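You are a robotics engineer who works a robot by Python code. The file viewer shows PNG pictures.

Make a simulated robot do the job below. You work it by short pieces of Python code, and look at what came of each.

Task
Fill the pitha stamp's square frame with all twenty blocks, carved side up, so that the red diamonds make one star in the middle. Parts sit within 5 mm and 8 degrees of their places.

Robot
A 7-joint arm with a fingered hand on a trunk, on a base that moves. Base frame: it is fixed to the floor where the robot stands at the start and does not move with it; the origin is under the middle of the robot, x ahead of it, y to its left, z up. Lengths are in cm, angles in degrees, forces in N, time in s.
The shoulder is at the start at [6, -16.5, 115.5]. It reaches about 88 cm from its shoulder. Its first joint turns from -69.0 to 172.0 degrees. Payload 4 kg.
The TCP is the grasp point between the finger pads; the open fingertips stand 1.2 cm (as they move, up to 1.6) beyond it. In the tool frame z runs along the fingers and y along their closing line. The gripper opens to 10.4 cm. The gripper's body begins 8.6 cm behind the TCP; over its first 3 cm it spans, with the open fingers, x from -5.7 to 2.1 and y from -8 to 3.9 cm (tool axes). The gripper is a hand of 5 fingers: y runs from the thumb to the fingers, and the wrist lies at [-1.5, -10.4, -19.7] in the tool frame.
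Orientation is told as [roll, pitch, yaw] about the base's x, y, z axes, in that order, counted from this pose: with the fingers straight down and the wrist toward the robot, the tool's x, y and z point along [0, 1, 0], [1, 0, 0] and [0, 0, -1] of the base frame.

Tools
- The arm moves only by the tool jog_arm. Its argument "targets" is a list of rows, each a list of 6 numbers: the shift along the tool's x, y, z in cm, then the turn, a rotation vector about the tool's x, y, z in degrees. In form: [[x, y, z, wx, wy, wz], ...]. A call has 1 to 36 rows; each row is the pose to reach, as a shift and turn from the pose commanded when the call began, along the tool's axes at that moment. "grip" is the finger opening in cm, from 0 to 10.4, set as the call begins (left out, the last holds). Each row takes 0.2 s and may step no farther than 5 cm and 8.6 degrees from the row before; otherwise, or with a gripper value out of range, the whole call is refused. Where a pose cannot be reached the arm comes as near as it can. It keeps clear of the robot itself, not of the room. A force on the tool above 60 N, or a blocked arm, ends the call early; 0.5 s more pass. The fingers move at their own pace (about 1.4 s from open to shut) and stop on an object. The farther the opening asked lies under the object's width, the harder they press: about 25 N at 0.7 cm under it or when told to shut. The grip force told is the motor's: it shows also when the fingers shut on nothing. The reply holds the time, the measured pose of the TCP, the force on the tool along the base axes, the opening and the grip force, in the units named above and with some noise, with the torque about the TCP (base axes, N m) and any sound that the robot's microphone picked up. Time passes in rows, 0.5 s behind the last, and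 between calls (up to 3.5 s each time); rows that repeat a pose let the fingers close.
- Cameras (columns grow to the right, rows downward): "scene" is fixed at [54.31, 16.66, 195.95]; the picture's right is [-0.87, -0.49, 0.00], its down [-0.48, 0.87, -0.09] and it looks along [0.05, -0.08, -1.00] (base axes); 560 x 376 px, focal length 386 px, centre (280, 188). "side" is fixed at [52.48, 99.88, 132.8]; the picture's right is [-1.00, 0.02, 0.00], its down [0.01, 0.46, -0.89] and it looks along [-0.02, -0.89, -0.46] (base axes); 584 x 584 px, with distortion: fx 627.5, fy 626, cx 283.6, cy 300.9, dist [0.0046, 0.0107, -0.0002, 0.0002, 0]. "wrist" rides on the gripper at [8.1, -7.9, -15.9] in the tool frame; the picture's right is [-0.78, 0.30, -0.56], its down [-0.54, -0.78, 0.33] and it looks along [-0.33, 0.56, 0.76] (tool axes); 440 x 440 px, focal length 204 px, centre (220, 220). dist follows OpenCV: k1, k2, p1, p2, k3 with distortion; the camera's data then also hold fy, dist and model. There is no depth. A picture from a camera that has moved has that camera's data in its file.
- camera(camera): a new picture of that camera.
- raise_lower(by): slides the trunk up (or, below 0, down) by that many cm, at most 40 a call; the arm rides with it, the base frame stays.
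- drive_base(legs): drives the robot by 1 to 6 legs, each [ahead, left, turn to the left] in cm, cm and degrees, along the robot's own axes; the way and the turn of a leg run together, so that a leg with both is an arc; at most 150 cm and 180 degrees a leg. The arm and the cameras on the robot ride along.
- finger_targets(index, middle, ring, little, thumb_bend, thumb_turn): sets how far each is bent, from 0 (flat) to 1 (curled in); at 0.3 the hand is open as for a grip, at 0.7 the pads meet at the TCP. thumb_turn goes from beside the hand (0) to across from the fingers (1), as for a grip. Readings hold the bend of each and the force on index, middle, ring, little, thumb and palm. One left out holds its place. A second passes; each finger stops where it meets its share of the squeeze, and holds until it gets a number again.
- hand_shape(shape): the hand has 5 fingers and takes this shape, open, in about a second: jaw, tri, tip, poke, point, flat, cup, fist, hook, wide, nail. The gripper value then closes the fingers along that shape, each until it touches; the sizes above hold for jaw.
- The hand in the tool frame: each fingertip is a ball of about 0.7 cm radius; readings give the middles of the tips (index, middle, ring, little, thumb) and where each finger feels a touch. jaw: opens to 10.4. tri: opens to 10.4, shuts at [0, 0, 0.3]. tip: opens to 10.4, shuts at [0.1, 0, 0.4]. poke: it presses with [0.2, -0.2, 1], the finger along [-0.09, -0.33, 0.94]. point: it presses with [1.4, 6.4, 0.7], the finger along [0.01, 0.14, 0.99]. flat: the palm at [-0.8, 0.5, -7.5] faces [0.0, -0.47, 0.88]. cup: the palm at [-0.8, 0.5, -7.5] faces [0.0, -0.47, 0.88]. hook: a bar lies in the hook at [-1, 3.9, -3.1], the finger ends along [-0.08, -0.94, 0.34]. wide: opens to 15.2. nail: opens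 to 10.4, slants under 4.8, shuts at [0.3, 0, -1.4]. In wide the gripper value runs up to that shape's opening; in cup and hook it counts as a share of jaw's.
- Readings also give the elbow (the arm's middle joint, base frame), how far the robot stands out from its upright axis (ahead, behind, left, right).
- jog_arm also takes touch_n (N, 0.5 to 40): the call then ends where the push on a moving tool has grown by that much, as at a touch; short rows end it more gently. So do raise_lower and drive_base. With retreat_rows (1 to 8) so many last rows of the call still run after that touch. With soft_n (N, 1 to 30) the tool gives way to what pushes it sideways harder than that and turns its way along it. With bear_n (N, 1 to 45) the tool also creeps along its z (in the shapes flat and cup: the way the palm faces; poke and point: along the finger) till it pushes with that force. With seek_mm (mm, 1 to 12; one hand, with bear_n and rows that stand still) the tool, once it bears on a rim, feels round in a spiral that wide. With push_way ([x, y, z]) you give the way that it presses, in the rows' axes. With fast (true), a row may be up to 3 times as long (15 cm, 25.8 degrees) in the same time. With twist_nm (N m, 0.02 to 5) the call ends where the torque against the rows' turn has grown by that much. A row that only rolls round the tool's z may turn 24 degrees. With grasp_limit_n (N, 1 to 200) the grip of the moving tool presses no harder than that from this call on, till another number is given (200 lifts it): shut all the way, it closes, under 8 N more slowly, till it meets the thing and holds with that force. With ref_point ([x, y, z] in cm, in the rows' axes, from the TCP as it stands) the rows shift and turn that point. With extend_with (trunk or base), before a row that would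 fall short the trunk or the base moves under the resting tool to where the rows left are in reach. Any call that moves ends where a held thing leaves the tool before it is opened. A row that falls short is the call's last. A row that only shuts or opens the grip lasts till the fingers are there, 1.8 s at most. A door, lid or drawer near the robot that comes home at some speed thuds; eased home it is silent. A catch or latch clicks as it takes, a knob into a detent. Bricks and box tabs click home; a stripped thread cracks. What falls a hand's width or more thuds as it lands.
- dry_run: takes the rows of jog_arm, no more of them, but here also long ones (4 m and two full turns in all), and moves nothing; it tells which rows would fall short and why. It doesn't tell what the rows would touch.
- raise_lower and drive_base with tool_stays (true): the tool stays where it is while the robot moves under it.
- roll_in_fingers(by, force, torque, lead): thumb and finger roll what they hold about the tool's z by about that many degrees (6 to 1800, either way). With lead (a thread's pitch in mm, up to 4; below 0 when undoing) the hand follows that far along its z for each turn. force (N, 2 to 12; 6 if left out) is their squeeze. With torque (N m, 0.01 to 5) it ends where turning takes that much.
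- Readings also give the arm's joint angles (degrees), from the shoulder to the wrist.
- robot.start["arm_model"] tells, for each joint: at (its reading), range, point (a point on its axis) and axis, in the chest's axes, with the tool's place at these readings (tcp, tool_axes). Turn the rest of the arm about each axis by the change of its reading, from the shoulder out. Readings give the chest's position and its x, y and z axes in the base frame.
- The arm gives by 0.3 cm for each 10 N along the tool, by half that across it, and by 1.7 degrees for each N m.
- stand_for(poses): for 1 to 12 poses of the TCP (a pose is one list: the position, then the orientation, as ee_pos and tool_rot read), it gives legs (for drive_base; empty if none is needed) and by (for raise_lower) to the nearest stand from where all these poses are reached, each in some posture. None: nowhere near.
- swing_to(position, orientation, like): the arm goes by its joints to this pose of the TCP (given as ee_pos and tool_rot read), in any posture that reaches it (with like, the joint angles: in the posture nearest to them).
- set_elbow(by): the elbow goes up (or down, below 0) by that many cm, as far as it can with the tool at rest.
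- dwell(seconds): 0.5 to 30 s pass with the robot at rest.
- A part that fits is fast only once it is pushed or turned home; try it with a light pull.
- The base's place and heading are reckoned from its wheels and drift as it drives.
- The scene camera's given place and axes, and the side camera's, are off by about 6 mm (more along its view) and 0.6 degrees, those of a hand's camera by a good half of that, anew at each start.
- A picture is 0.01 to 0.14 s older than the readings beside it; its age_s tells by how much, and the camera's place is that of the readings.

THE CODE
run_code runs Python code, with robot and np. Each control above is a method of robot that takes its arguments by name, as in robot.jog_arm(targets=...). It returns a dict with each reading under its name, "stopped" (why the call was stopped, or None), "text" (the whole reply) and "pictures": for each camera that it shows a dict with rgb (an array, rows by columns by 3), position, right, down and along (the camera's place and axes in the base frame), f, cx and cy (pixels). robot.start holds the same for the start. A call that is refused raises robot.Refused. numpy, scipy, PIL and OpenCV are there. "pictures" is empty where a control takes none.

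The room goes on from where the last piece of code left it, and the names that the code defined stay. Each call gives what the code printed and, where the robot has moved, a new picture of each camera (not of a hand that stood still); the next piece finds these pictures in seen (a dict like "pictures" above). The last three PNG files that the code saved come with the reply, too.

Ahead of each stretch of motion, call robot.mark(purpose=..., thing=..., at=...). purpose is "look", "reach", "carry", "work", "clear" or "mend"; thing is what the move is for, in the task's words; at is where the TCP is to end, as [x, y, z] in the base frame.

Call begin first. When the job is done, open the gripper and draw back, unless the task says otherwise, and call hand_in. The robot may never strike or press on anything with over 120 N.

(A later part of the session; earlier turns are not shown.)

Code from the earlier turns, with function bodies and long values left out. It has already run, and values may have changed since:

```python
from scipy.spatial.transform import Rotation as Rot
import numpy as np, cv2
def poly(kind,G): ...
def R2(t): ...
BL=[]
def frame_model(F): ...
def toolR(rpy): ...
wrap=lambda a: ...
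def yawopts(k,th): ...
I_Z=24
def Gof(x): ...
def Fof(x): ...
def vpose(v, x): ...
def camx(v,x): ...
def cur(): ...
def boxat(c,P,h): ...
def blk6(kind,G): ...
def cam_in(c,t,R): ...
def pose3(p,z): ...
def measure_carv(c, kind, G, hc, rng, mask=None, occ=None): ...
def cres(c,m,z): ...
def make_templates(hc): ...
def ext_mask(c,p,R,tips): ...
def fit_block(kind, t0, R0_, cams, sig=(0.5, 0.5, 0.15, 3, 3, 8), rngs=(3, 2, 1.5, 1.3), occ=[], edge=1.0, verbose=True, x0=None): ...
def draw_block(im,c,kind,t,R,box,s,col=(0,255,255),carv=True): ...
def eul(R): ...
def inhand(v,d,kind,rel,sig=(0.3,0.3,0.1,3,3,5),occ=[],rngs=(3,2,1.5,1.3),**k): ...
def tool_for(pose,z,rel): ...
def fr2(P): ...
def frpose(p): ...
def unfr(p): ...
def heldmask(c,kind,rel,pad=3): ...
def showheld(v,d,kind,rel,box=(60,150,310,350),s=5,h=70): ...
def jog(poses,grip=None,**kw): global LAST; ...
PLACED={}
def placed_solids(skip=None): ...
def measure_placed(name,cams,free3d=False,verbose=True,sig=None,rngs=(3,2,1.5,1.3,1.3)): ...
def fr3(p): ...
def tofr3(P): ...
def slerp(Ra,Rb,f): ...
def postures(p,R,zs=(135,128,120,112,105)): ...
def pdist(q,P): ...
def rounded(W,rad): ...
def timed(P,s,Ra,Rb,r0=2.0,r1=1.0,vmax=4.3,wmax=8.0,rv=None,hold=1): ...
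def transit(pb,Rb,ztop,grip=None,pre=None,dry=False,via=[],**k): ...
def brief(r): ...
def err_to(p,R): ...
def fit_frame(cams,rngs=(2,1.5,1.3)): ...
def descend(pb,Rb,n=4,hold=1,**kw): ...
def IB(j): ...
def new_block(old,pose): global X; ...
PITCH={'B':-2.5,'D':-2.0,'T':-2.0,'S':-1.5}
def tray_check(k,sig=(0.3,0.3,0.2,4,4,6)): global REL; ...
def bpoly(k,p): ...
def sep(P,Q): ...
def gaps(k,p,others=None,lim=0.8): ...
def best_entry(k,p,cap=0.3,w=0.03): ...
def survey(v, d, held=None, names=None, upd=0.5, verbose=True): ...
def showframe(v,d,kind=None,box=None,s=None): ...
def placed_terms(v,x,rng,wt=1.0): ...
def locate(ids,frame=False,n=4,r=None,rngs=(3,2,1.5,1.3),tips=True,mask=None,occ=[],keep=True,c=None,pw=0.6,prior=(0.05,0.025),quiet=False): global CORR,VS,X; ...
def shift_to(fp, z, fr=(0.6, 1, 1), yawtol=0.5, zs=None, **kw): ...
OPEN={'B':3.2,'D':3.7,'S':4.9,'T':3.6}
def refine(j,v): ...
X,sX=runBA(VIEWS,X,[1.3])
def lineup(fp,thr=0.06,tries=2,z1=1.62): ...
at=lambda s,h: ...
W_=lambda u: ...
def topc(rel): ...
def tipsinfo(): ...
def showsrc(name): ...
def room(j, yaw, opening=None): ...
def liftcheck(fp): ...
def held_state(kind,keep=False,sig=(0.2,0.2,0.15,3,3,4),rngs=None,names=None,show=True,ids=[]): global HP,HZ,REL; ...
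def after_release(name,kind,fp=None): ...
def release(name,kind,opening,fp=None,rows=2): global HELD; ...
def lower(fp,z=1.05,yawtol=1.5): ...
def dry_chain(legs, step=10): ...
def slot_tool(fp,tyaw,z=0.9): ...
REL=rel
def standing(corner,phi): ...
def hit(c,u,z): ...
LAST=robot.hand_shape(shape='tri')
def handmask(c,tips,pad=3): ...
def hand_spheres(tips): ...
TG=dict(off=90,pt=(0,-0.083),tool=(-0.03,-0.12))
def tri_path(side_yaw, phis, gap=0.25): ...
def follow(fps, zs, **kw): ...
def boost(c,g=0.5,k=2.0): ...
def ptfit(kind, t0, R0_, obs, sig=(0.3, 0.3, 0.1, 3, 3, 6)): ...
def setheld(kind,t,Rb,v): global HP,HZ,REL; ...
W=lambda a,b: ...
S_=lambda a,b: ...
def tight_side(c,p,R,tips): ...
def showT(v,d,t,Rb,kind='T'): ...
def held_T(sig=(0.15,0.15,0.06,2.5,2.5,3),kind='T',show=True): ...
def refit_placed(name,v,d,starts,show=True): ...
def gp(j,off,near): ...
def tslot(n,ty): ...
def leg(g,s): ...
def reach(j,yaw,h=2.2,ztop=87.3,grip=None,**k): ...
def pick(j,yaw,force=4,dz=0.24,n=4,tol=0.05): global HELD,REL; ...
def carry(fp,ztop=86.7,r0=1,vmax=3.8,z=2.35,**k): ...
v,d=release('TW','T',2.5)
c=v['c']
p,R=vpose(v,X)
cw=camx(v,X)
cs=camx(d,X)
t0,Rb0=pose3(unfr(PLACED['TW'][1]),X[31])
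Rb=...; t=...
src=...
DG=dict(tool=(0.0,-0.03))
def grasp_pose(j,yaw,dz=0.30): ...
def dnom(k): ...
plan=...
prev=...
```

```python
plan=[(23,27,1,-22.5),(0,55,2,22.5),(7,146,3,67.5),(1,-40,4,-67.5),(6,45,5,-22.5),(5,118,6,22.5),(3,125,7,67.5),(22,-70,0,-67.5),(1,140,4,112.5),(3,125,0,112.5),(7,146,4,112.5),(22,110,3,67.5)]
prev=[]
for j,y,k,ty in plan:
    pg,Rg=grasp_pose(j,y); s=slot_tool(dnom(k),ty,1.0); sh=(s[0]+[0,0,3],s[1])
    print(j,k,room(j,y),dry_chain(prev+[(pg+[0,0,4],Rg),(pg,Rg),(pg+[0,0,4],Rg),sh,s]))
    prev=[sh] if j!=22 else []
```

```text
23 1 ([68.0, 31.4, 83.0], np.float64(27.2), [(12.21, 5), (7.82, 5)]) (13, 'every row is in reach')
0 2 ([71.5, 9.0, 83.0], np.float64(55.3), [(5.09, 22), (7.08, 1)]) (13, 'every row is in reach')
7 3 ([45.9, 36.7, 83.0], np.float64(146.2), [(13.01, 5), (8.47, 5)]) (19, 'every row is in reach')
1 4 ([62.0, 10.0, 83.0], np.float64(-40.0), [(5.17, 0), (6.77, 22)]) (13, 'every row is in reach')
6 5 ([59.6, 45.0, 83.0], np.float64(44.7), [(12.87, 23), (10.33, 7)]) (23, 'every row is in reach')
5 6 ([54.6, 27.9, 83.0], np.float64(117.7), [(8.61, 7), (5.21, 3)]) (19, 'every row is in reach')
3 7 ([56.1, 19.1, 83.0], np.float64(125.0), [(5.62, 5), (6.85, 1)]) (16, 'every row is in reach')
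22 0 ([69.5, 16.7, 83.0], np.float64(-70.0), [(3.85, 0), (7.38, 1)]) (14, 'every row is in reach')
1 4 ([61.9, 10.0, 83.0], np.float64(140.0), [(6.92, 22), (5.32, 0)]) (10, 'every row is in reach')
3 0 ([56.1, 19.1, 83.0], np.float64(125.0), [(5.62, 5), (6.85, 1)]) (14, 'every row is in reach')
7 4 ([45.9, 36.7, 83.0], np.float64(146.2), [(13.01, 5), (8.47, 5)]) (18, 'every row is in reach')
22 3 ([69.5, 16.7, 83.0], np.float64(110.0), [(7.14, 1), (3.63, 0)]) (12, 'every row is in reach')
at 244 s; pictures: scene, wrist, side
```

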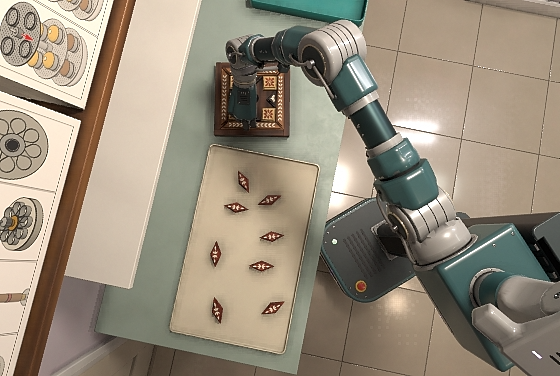

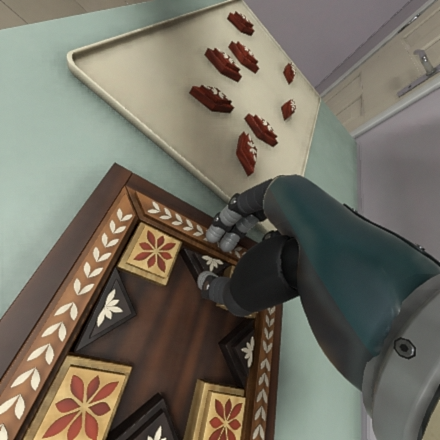

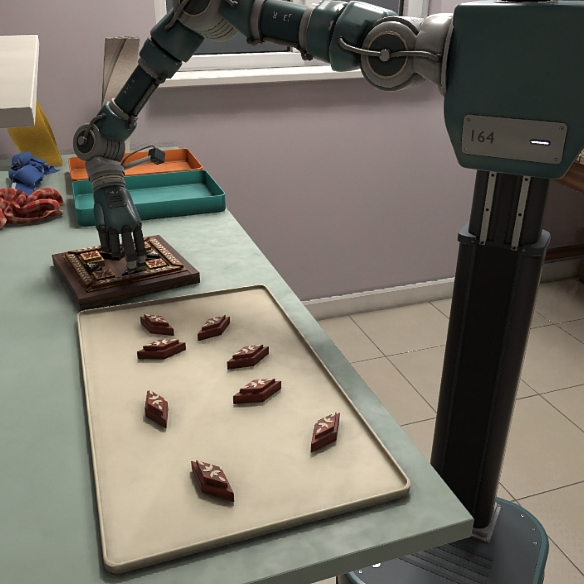

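```python
v=reach(23,27); refine(23,v)
print(LAST['finger_gap'])
```

```text
16 rows
  t 247.5   F [0.2, 0.2, -0.2]  gap 2.53 ff 0.0 0.0 q [ 20.  58. -35. 113.  21. -79.  73.] elb [ 61.  -7. 105.] chz 122.4
  locate [ 0.03 -0.06  0.04 -0.03  0.   -0.  ] +- [0.   0.   0.   0.01 0.02 0.01] med 0.62 n 574
  error in tool axes [0.06 0.24 0.05] [-0.03  0.06 -0.09]
  refine 23 [-0.   -0.01 -0.31]
2.53
at 248 s; pictures: scene, wrist, side
```

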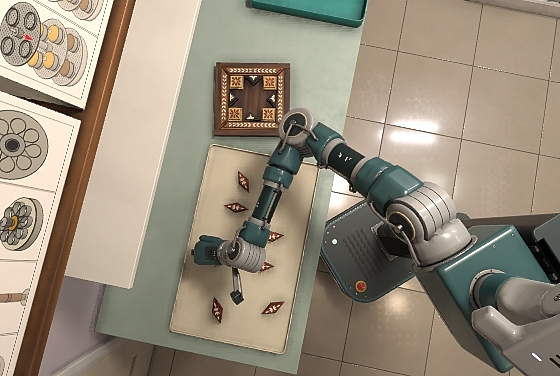

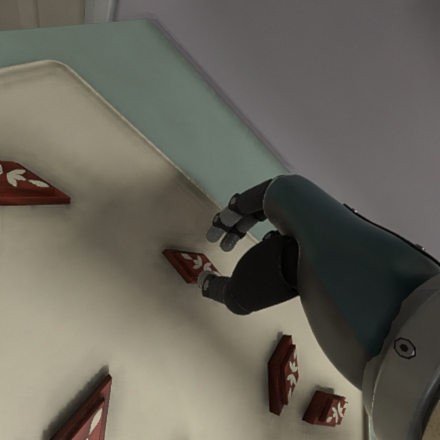

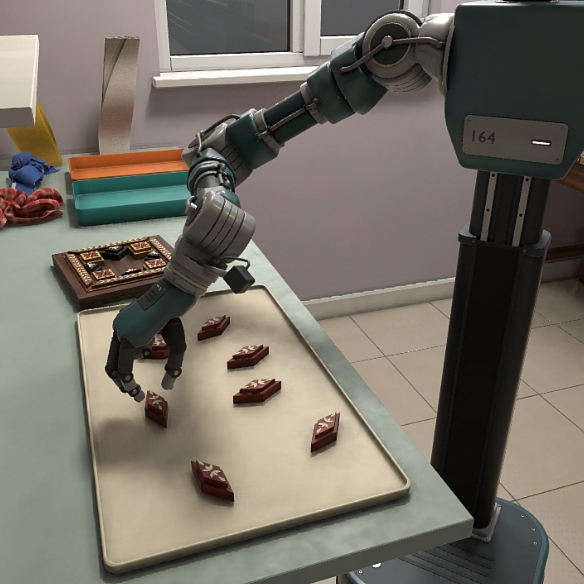

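```python
v,d=pick(23,27,force=3.5,dz=0.24)
print(topc(REL))
```

```text
5 rows
  t 248.7   F [0.5, -0.3, -0.2]  gap 3.08 ff 0.1 0.0 q [ 18.  56. -36. 111.  18. -77.  74.] elb [ 60.  -7. 104.] chz 122.4
  locate [-0.   -0.01  0.03  0.09  0.06 -0.01] +- [0.   0.   0.   0.01 0.02 0.01] med 0.60 n 581
  error in tool axes [ 0.06 -0.14 -0.  ] [0.   0.01 0.16]
  open tips [[0.92, 2.26, 0.41], [-0.82, 2.28, 0.37], [0.02, -2.35, 0.33]]
7 rows
  t 250.6   F [-1.1, 0.7, 2.9] [-0.17, 0.25, 2.5] gap 1.43 ff 3.9 5.4 q [ 18.  56. -36. 111.  18. -77.  74.] elb [ 60.  -7. 104.] chz 122.4
   ['touch: [[0.79, 0.69, 0.67], [-0.4, 1.21, 1.05], -, -, [-0.16, -1.62, 0.71]]']
  locate [ 0.03 -0.02  0.04  0.06  0.05 -0.01] +- [0.   0.   0.   0.01 0.02 0.01] med 0.74 n 481
  error in tool axes [ 0.13  0.   -0.06] [-0.06  0.02  0.2 ]
 fit D [ 0.01  0.19 -0.02 -0.11 -0.21  3.21] +- [0.01 0.01 0.01 0.27 0.28 0.17] [(60, 0.46), (96, 0.39), (43, 0.38), (91, 0.26)]
 block at [67.78 31.35 80.62] [ -0.11  -0.21 120.16]  top centre in tool [-0.12 -0.22  0.31]
[3.9, 1.3, 0.0, 0.1, 5.4, 0.0] 3.0 [[0.91, 1.07, 0.41], [-0.8, 1.5, 0.36], [0.02, -1.97, 0.39]]
[-0.12 -0.22  0.31]
at 251 s; pictures: scene, wrist, side, b.png, c.png
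```

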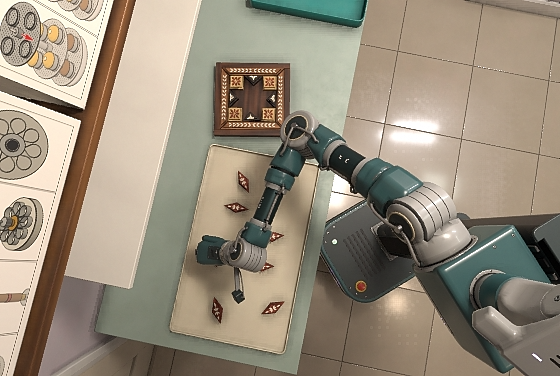

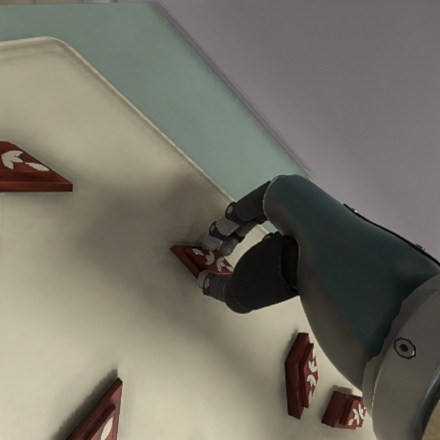

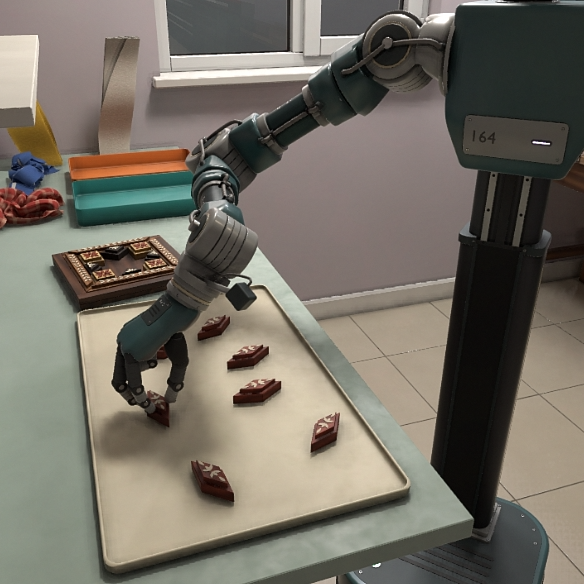

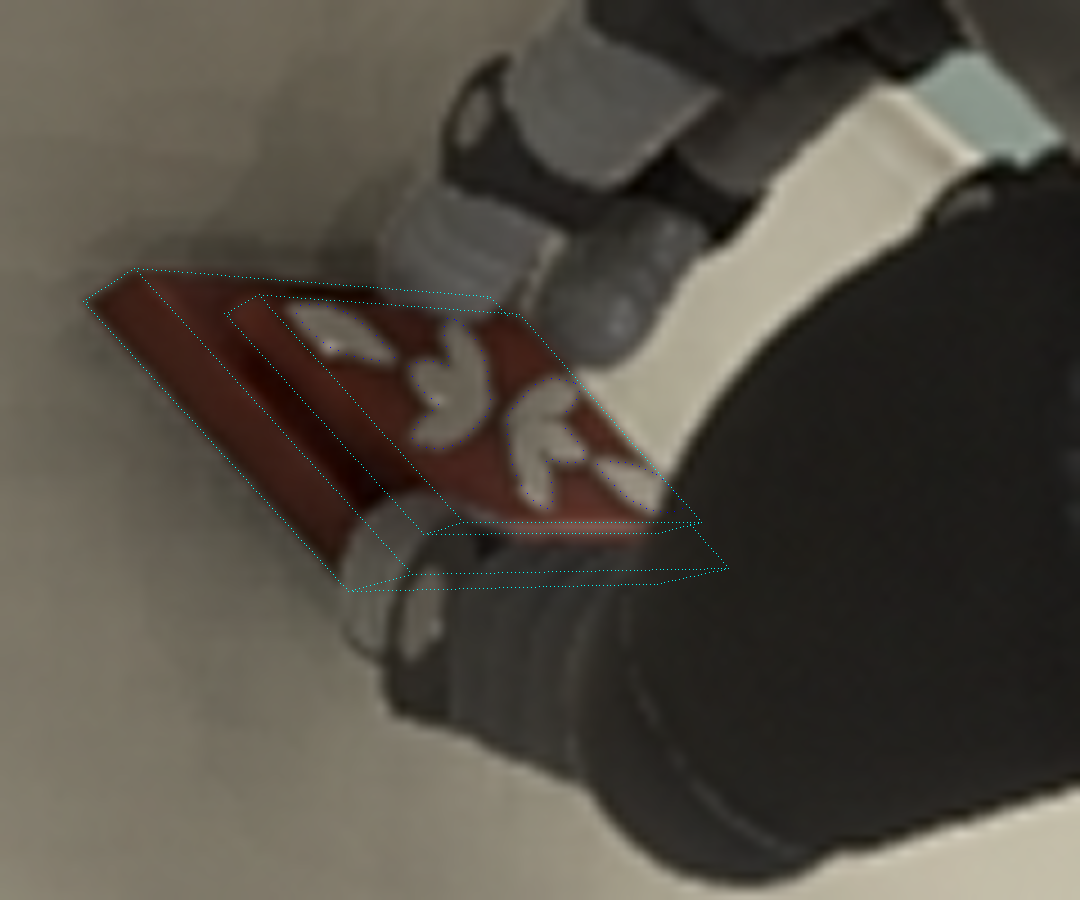

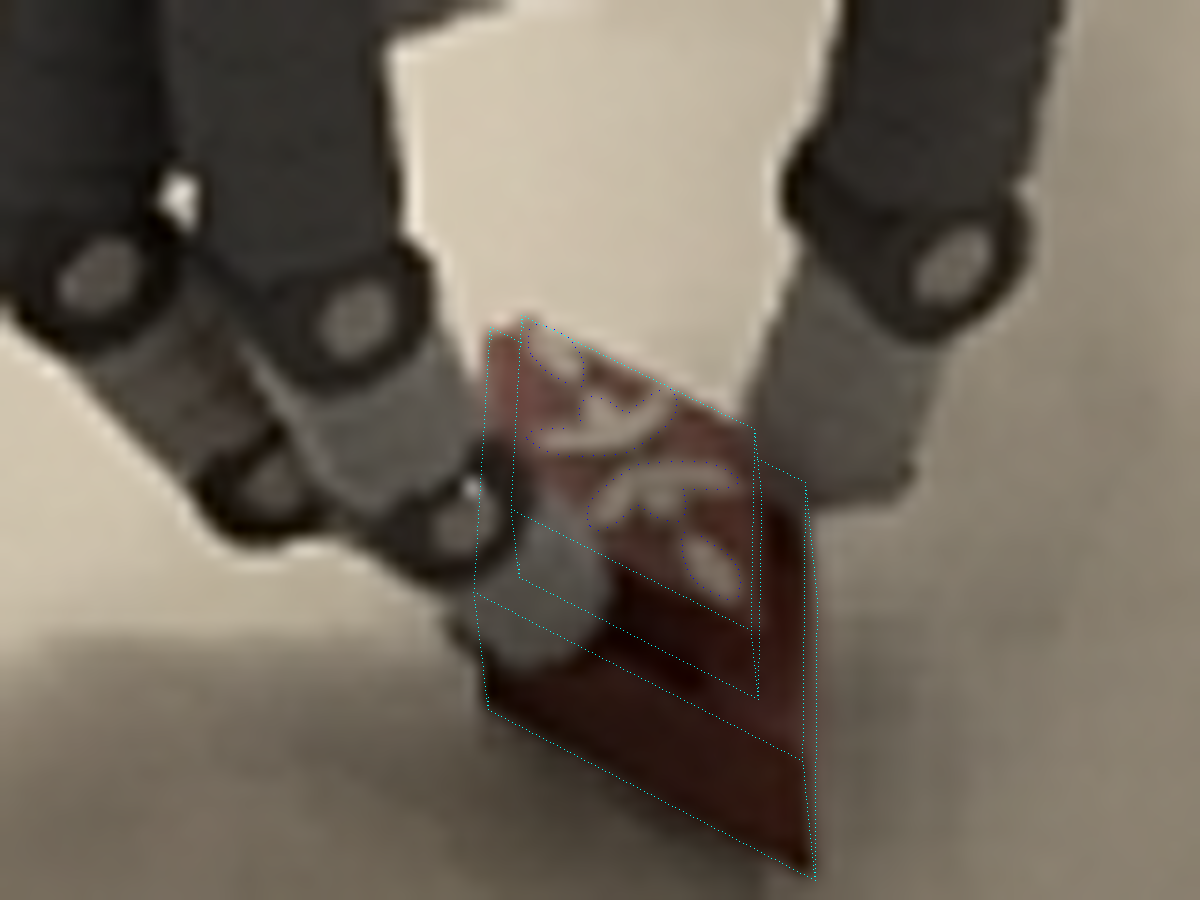

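```python
print(gaps('D',dnom(1)),gaps('D',dnom(1)+[-0.1,-1.1,0]))
fp=dnom(1)+[-0.15,-1.1,0]
q=unfr(fp); print(q, eul(cur()[1]@REL[1]))
ok=liftcheck(fp+[0,0,0])
```

```text
{'BW': 0.208, 'SNW': 0.037, 'TW': -0.479} {'SNW': 0.147, 'TW': 0.228}
[ 81.5  -11.53  95.84] [ -0.11  -0.21 120.16]
3 rows
  t 251.6   F [-0.3, 0.6, -0.3]  gap 1.37 ff 2.1 3.4 q [ 19.  57. -35. 113.  20. -79.  74.] elb [ 61.  -7. 104.] chz 122.4
   ['touch: [[0.57, 0.65, 0.58], [-0.42, 1.24, 1.08], -, -, [-0.19, -1.39, 0.51]]']
  locate [-0.06 -0.01 -0.1   0.08  0.07 -0.  ] +- [0.   0.   0.   0.01 0.02 0.01] med 0.62 n 500
 fit D [-0.13  0.   -0.08 -0.23  0.43  5.05] +- [0.01 0.01 0.01 0.28 0.28 0.16] [(52, 0.53), (76, 0.26), (41, 0.31), (86, 0.28)]
 block at [67.9  31.16 81.96] [ -0.33   0.25 125.25]  top centre in tool [-0.25 -0.22  0.39]
 lift: slid 0.08 turned [-0.27 -0.28 -5.06] OK
at 252 s; pictures: scene, wrist, side, b.png, c.png
```

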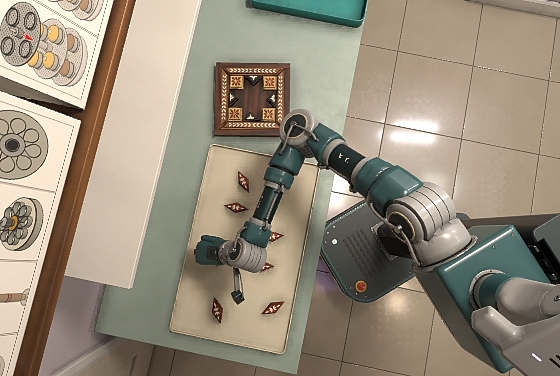

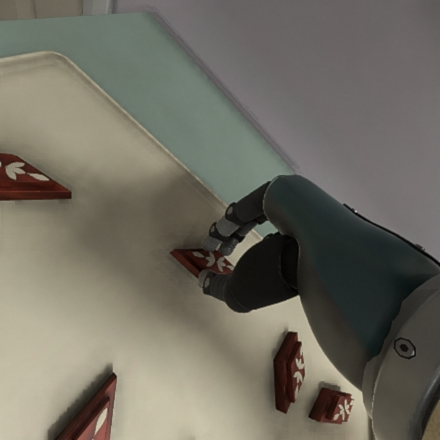

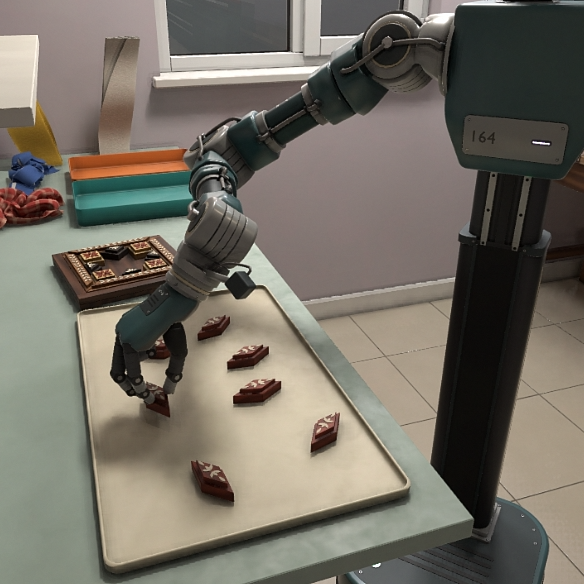

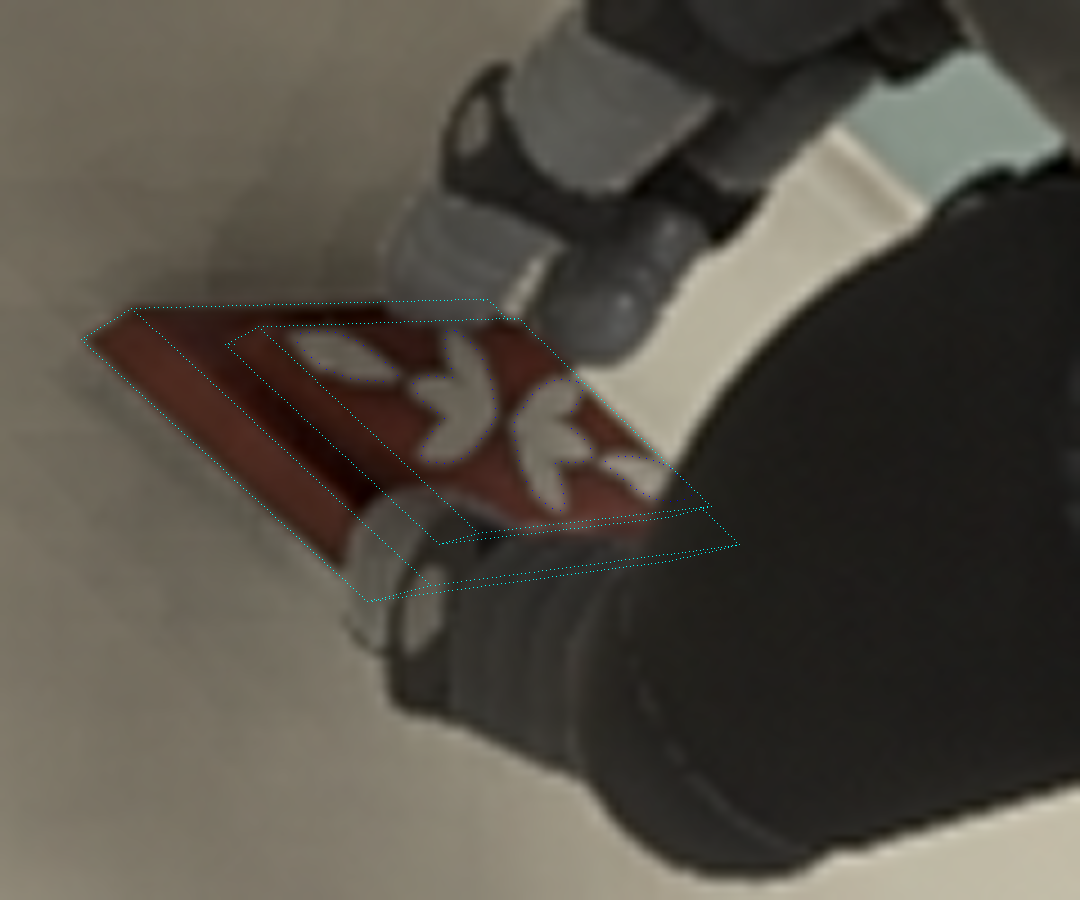

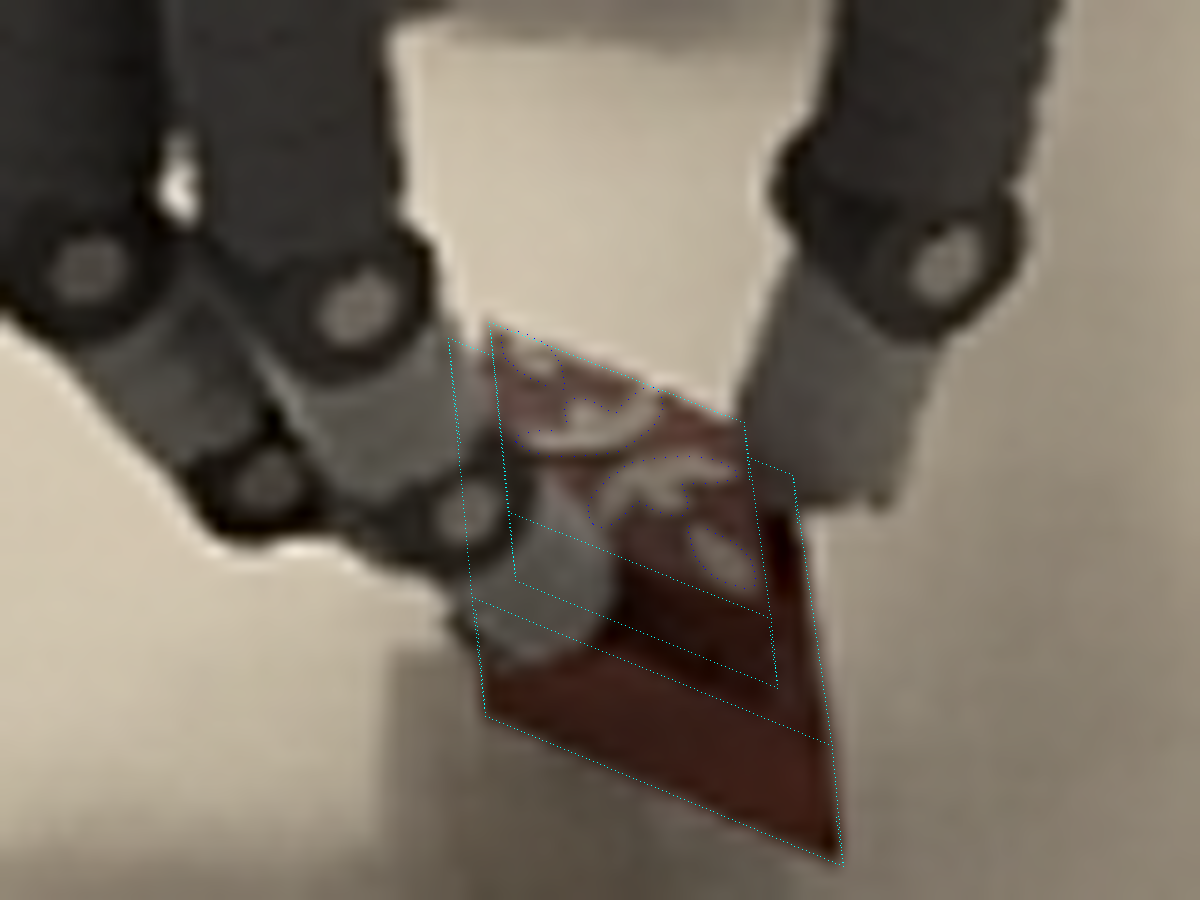

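```python
print(LAST['finger forces'],LAST['fingertips'],LAST['finger_gap'])
rel0=REL
r=robot.camera(camera='wrist'); print({k:v for k,v in r.items() if k not in ('pictures','text')})
v,d=tray_check('D'); print(np.degrees(Rot.from_matrix(REL[1]@rel0[1].T).as_rotvec()), topc(REL)-topc(rel0))
```

```text
[2.1, 1.3, 0.0, 0.0, 3.4, 0.0] [[0.94, 1.05, 0.44], [-0.95, 1.52, 0.42], [-2.55, -0.66, -6.17], [-3.72, -0.76, -6.7], [0.03, -1.9, 0.3]] 1.37
{'stopped': None, 'taken': ''}
  locate [-0.06 -0.01 -0.1   0.08  0.07 -0.  ] +- [0.   0.   0.   0.01 0.02 0.01] med 0.64 n 500
 fit D [ 0.    0.    0.   -0.08 -0.01  0.03] +- [0.01 0.   0.01 0.28 0.28 0.16] [(51, 0.53), (76, 0.28), (40, 0.27), (85, 0.26)]
 block at [67.9  31.16 81.96] [ -0.41   0.24 125.28]  top centre in tool [-0.25 -0.22  0.39]
[-0.07  0.02 -0.03] [ 0. -0. -0.]
at 252 s; pictures: b.png, c.png
```

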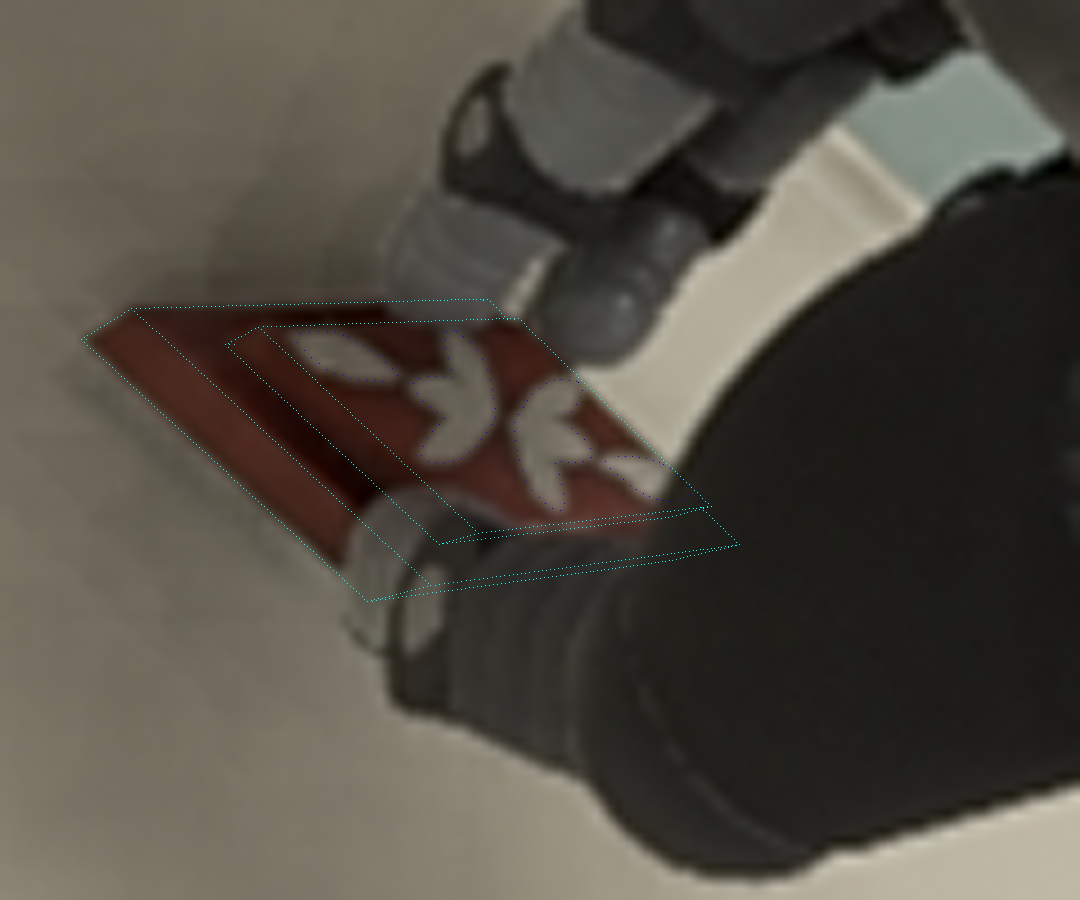

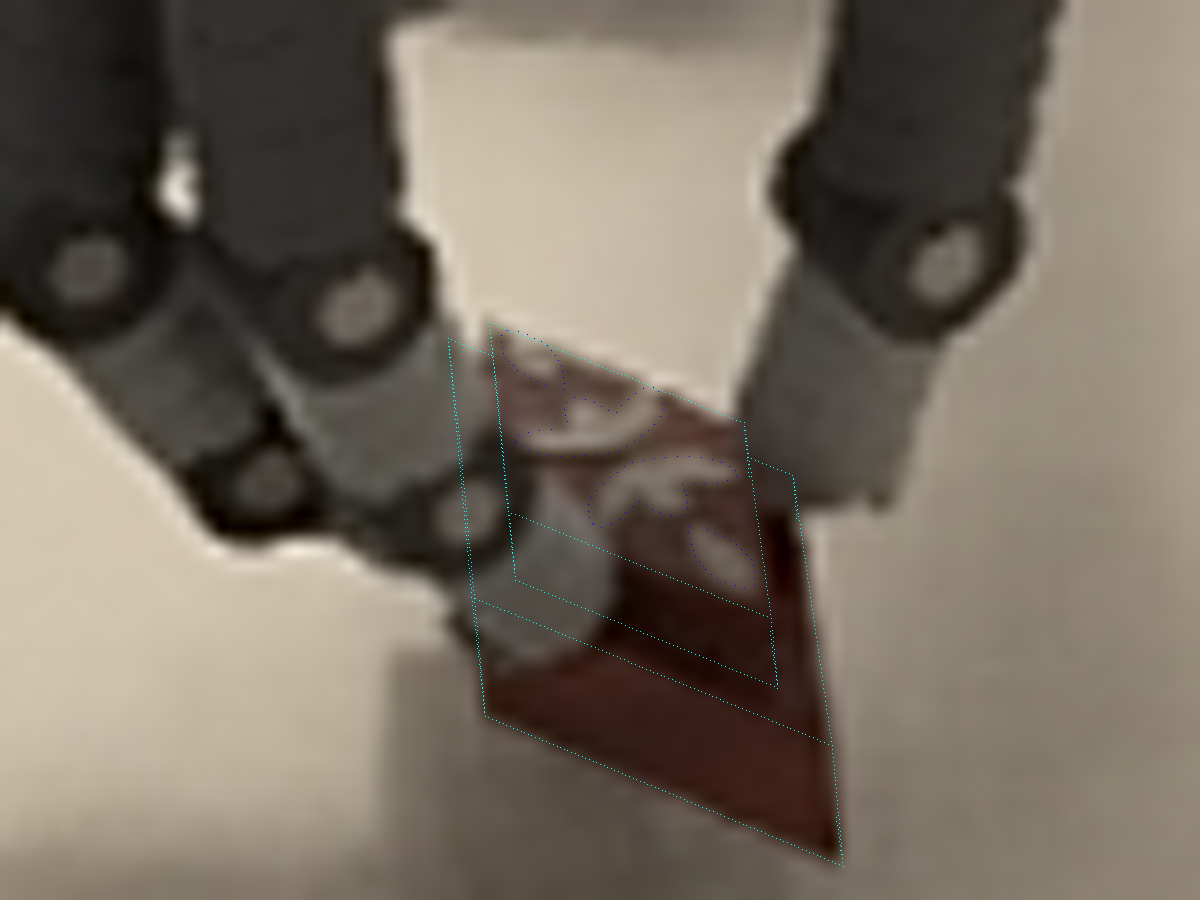

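```python
rel0=REL
r=jog([cur()]*2,grip=0,grasp_limit_n=4.5)
print(LAST['finger forces'],LAST['fingertips'],LAST['finger_gap'])
v,d=tray_check('D'); print(np.degrees(Rot.from_matrix(REL[1]@rel0[1].T).as_rotvec()), topc(REL)-topc(rel0))
```

```text
2 rows
  t 252.3   F [-0.4, 0.4, 0.0] [-0.23, -0.27, -0.01] gap 1.2 ff 2.6 4.7 q [ 19.  57. -35. 112.  20. -79.  74.] elb [ 61.  -7. 104.] chz 122.4
   ['touch: [[0.62, 0.53, 0.55], [-0.78, 0.84, 0.39], -, -, [-0.16, -1.14, 0.42]]']
[2.6, 2.4, 0.0, 0.0, 4.7, 0.0] [[0.97, 0.91, 0.5], [-0.89, 1.44, 0.38], [-2.55, -0.66, -6.17], [-3.56, -0.62, -6.69], [-0.1, -1.84, 0.27]] 1.2
  locate [-0.05 -0.02 -0.11  0.08  0.07 -0.01] +- [0.   0.   0.   0.01 0.02 0.01] med 0.70 n 506
 fit D [-0.14 -0.02 -0.09  2.1  -3.2   4.58] +- [0.01 0.01 0.01 0.29 0.29 0.17] [(51, 0.42), (73, 0.24), (37, 0.4), (68, 0.28)]
 block at [67.88 31.09 81.86] [  1.59  -3.01 129.8 ]  top centre in tool [-0.38 -0.18  0.47]
[ 2.56  2.94 -4.51] [-0.14  0.04  0.09]
at 252 s; pictures: scene, wrist, side, b.png, c.png
```

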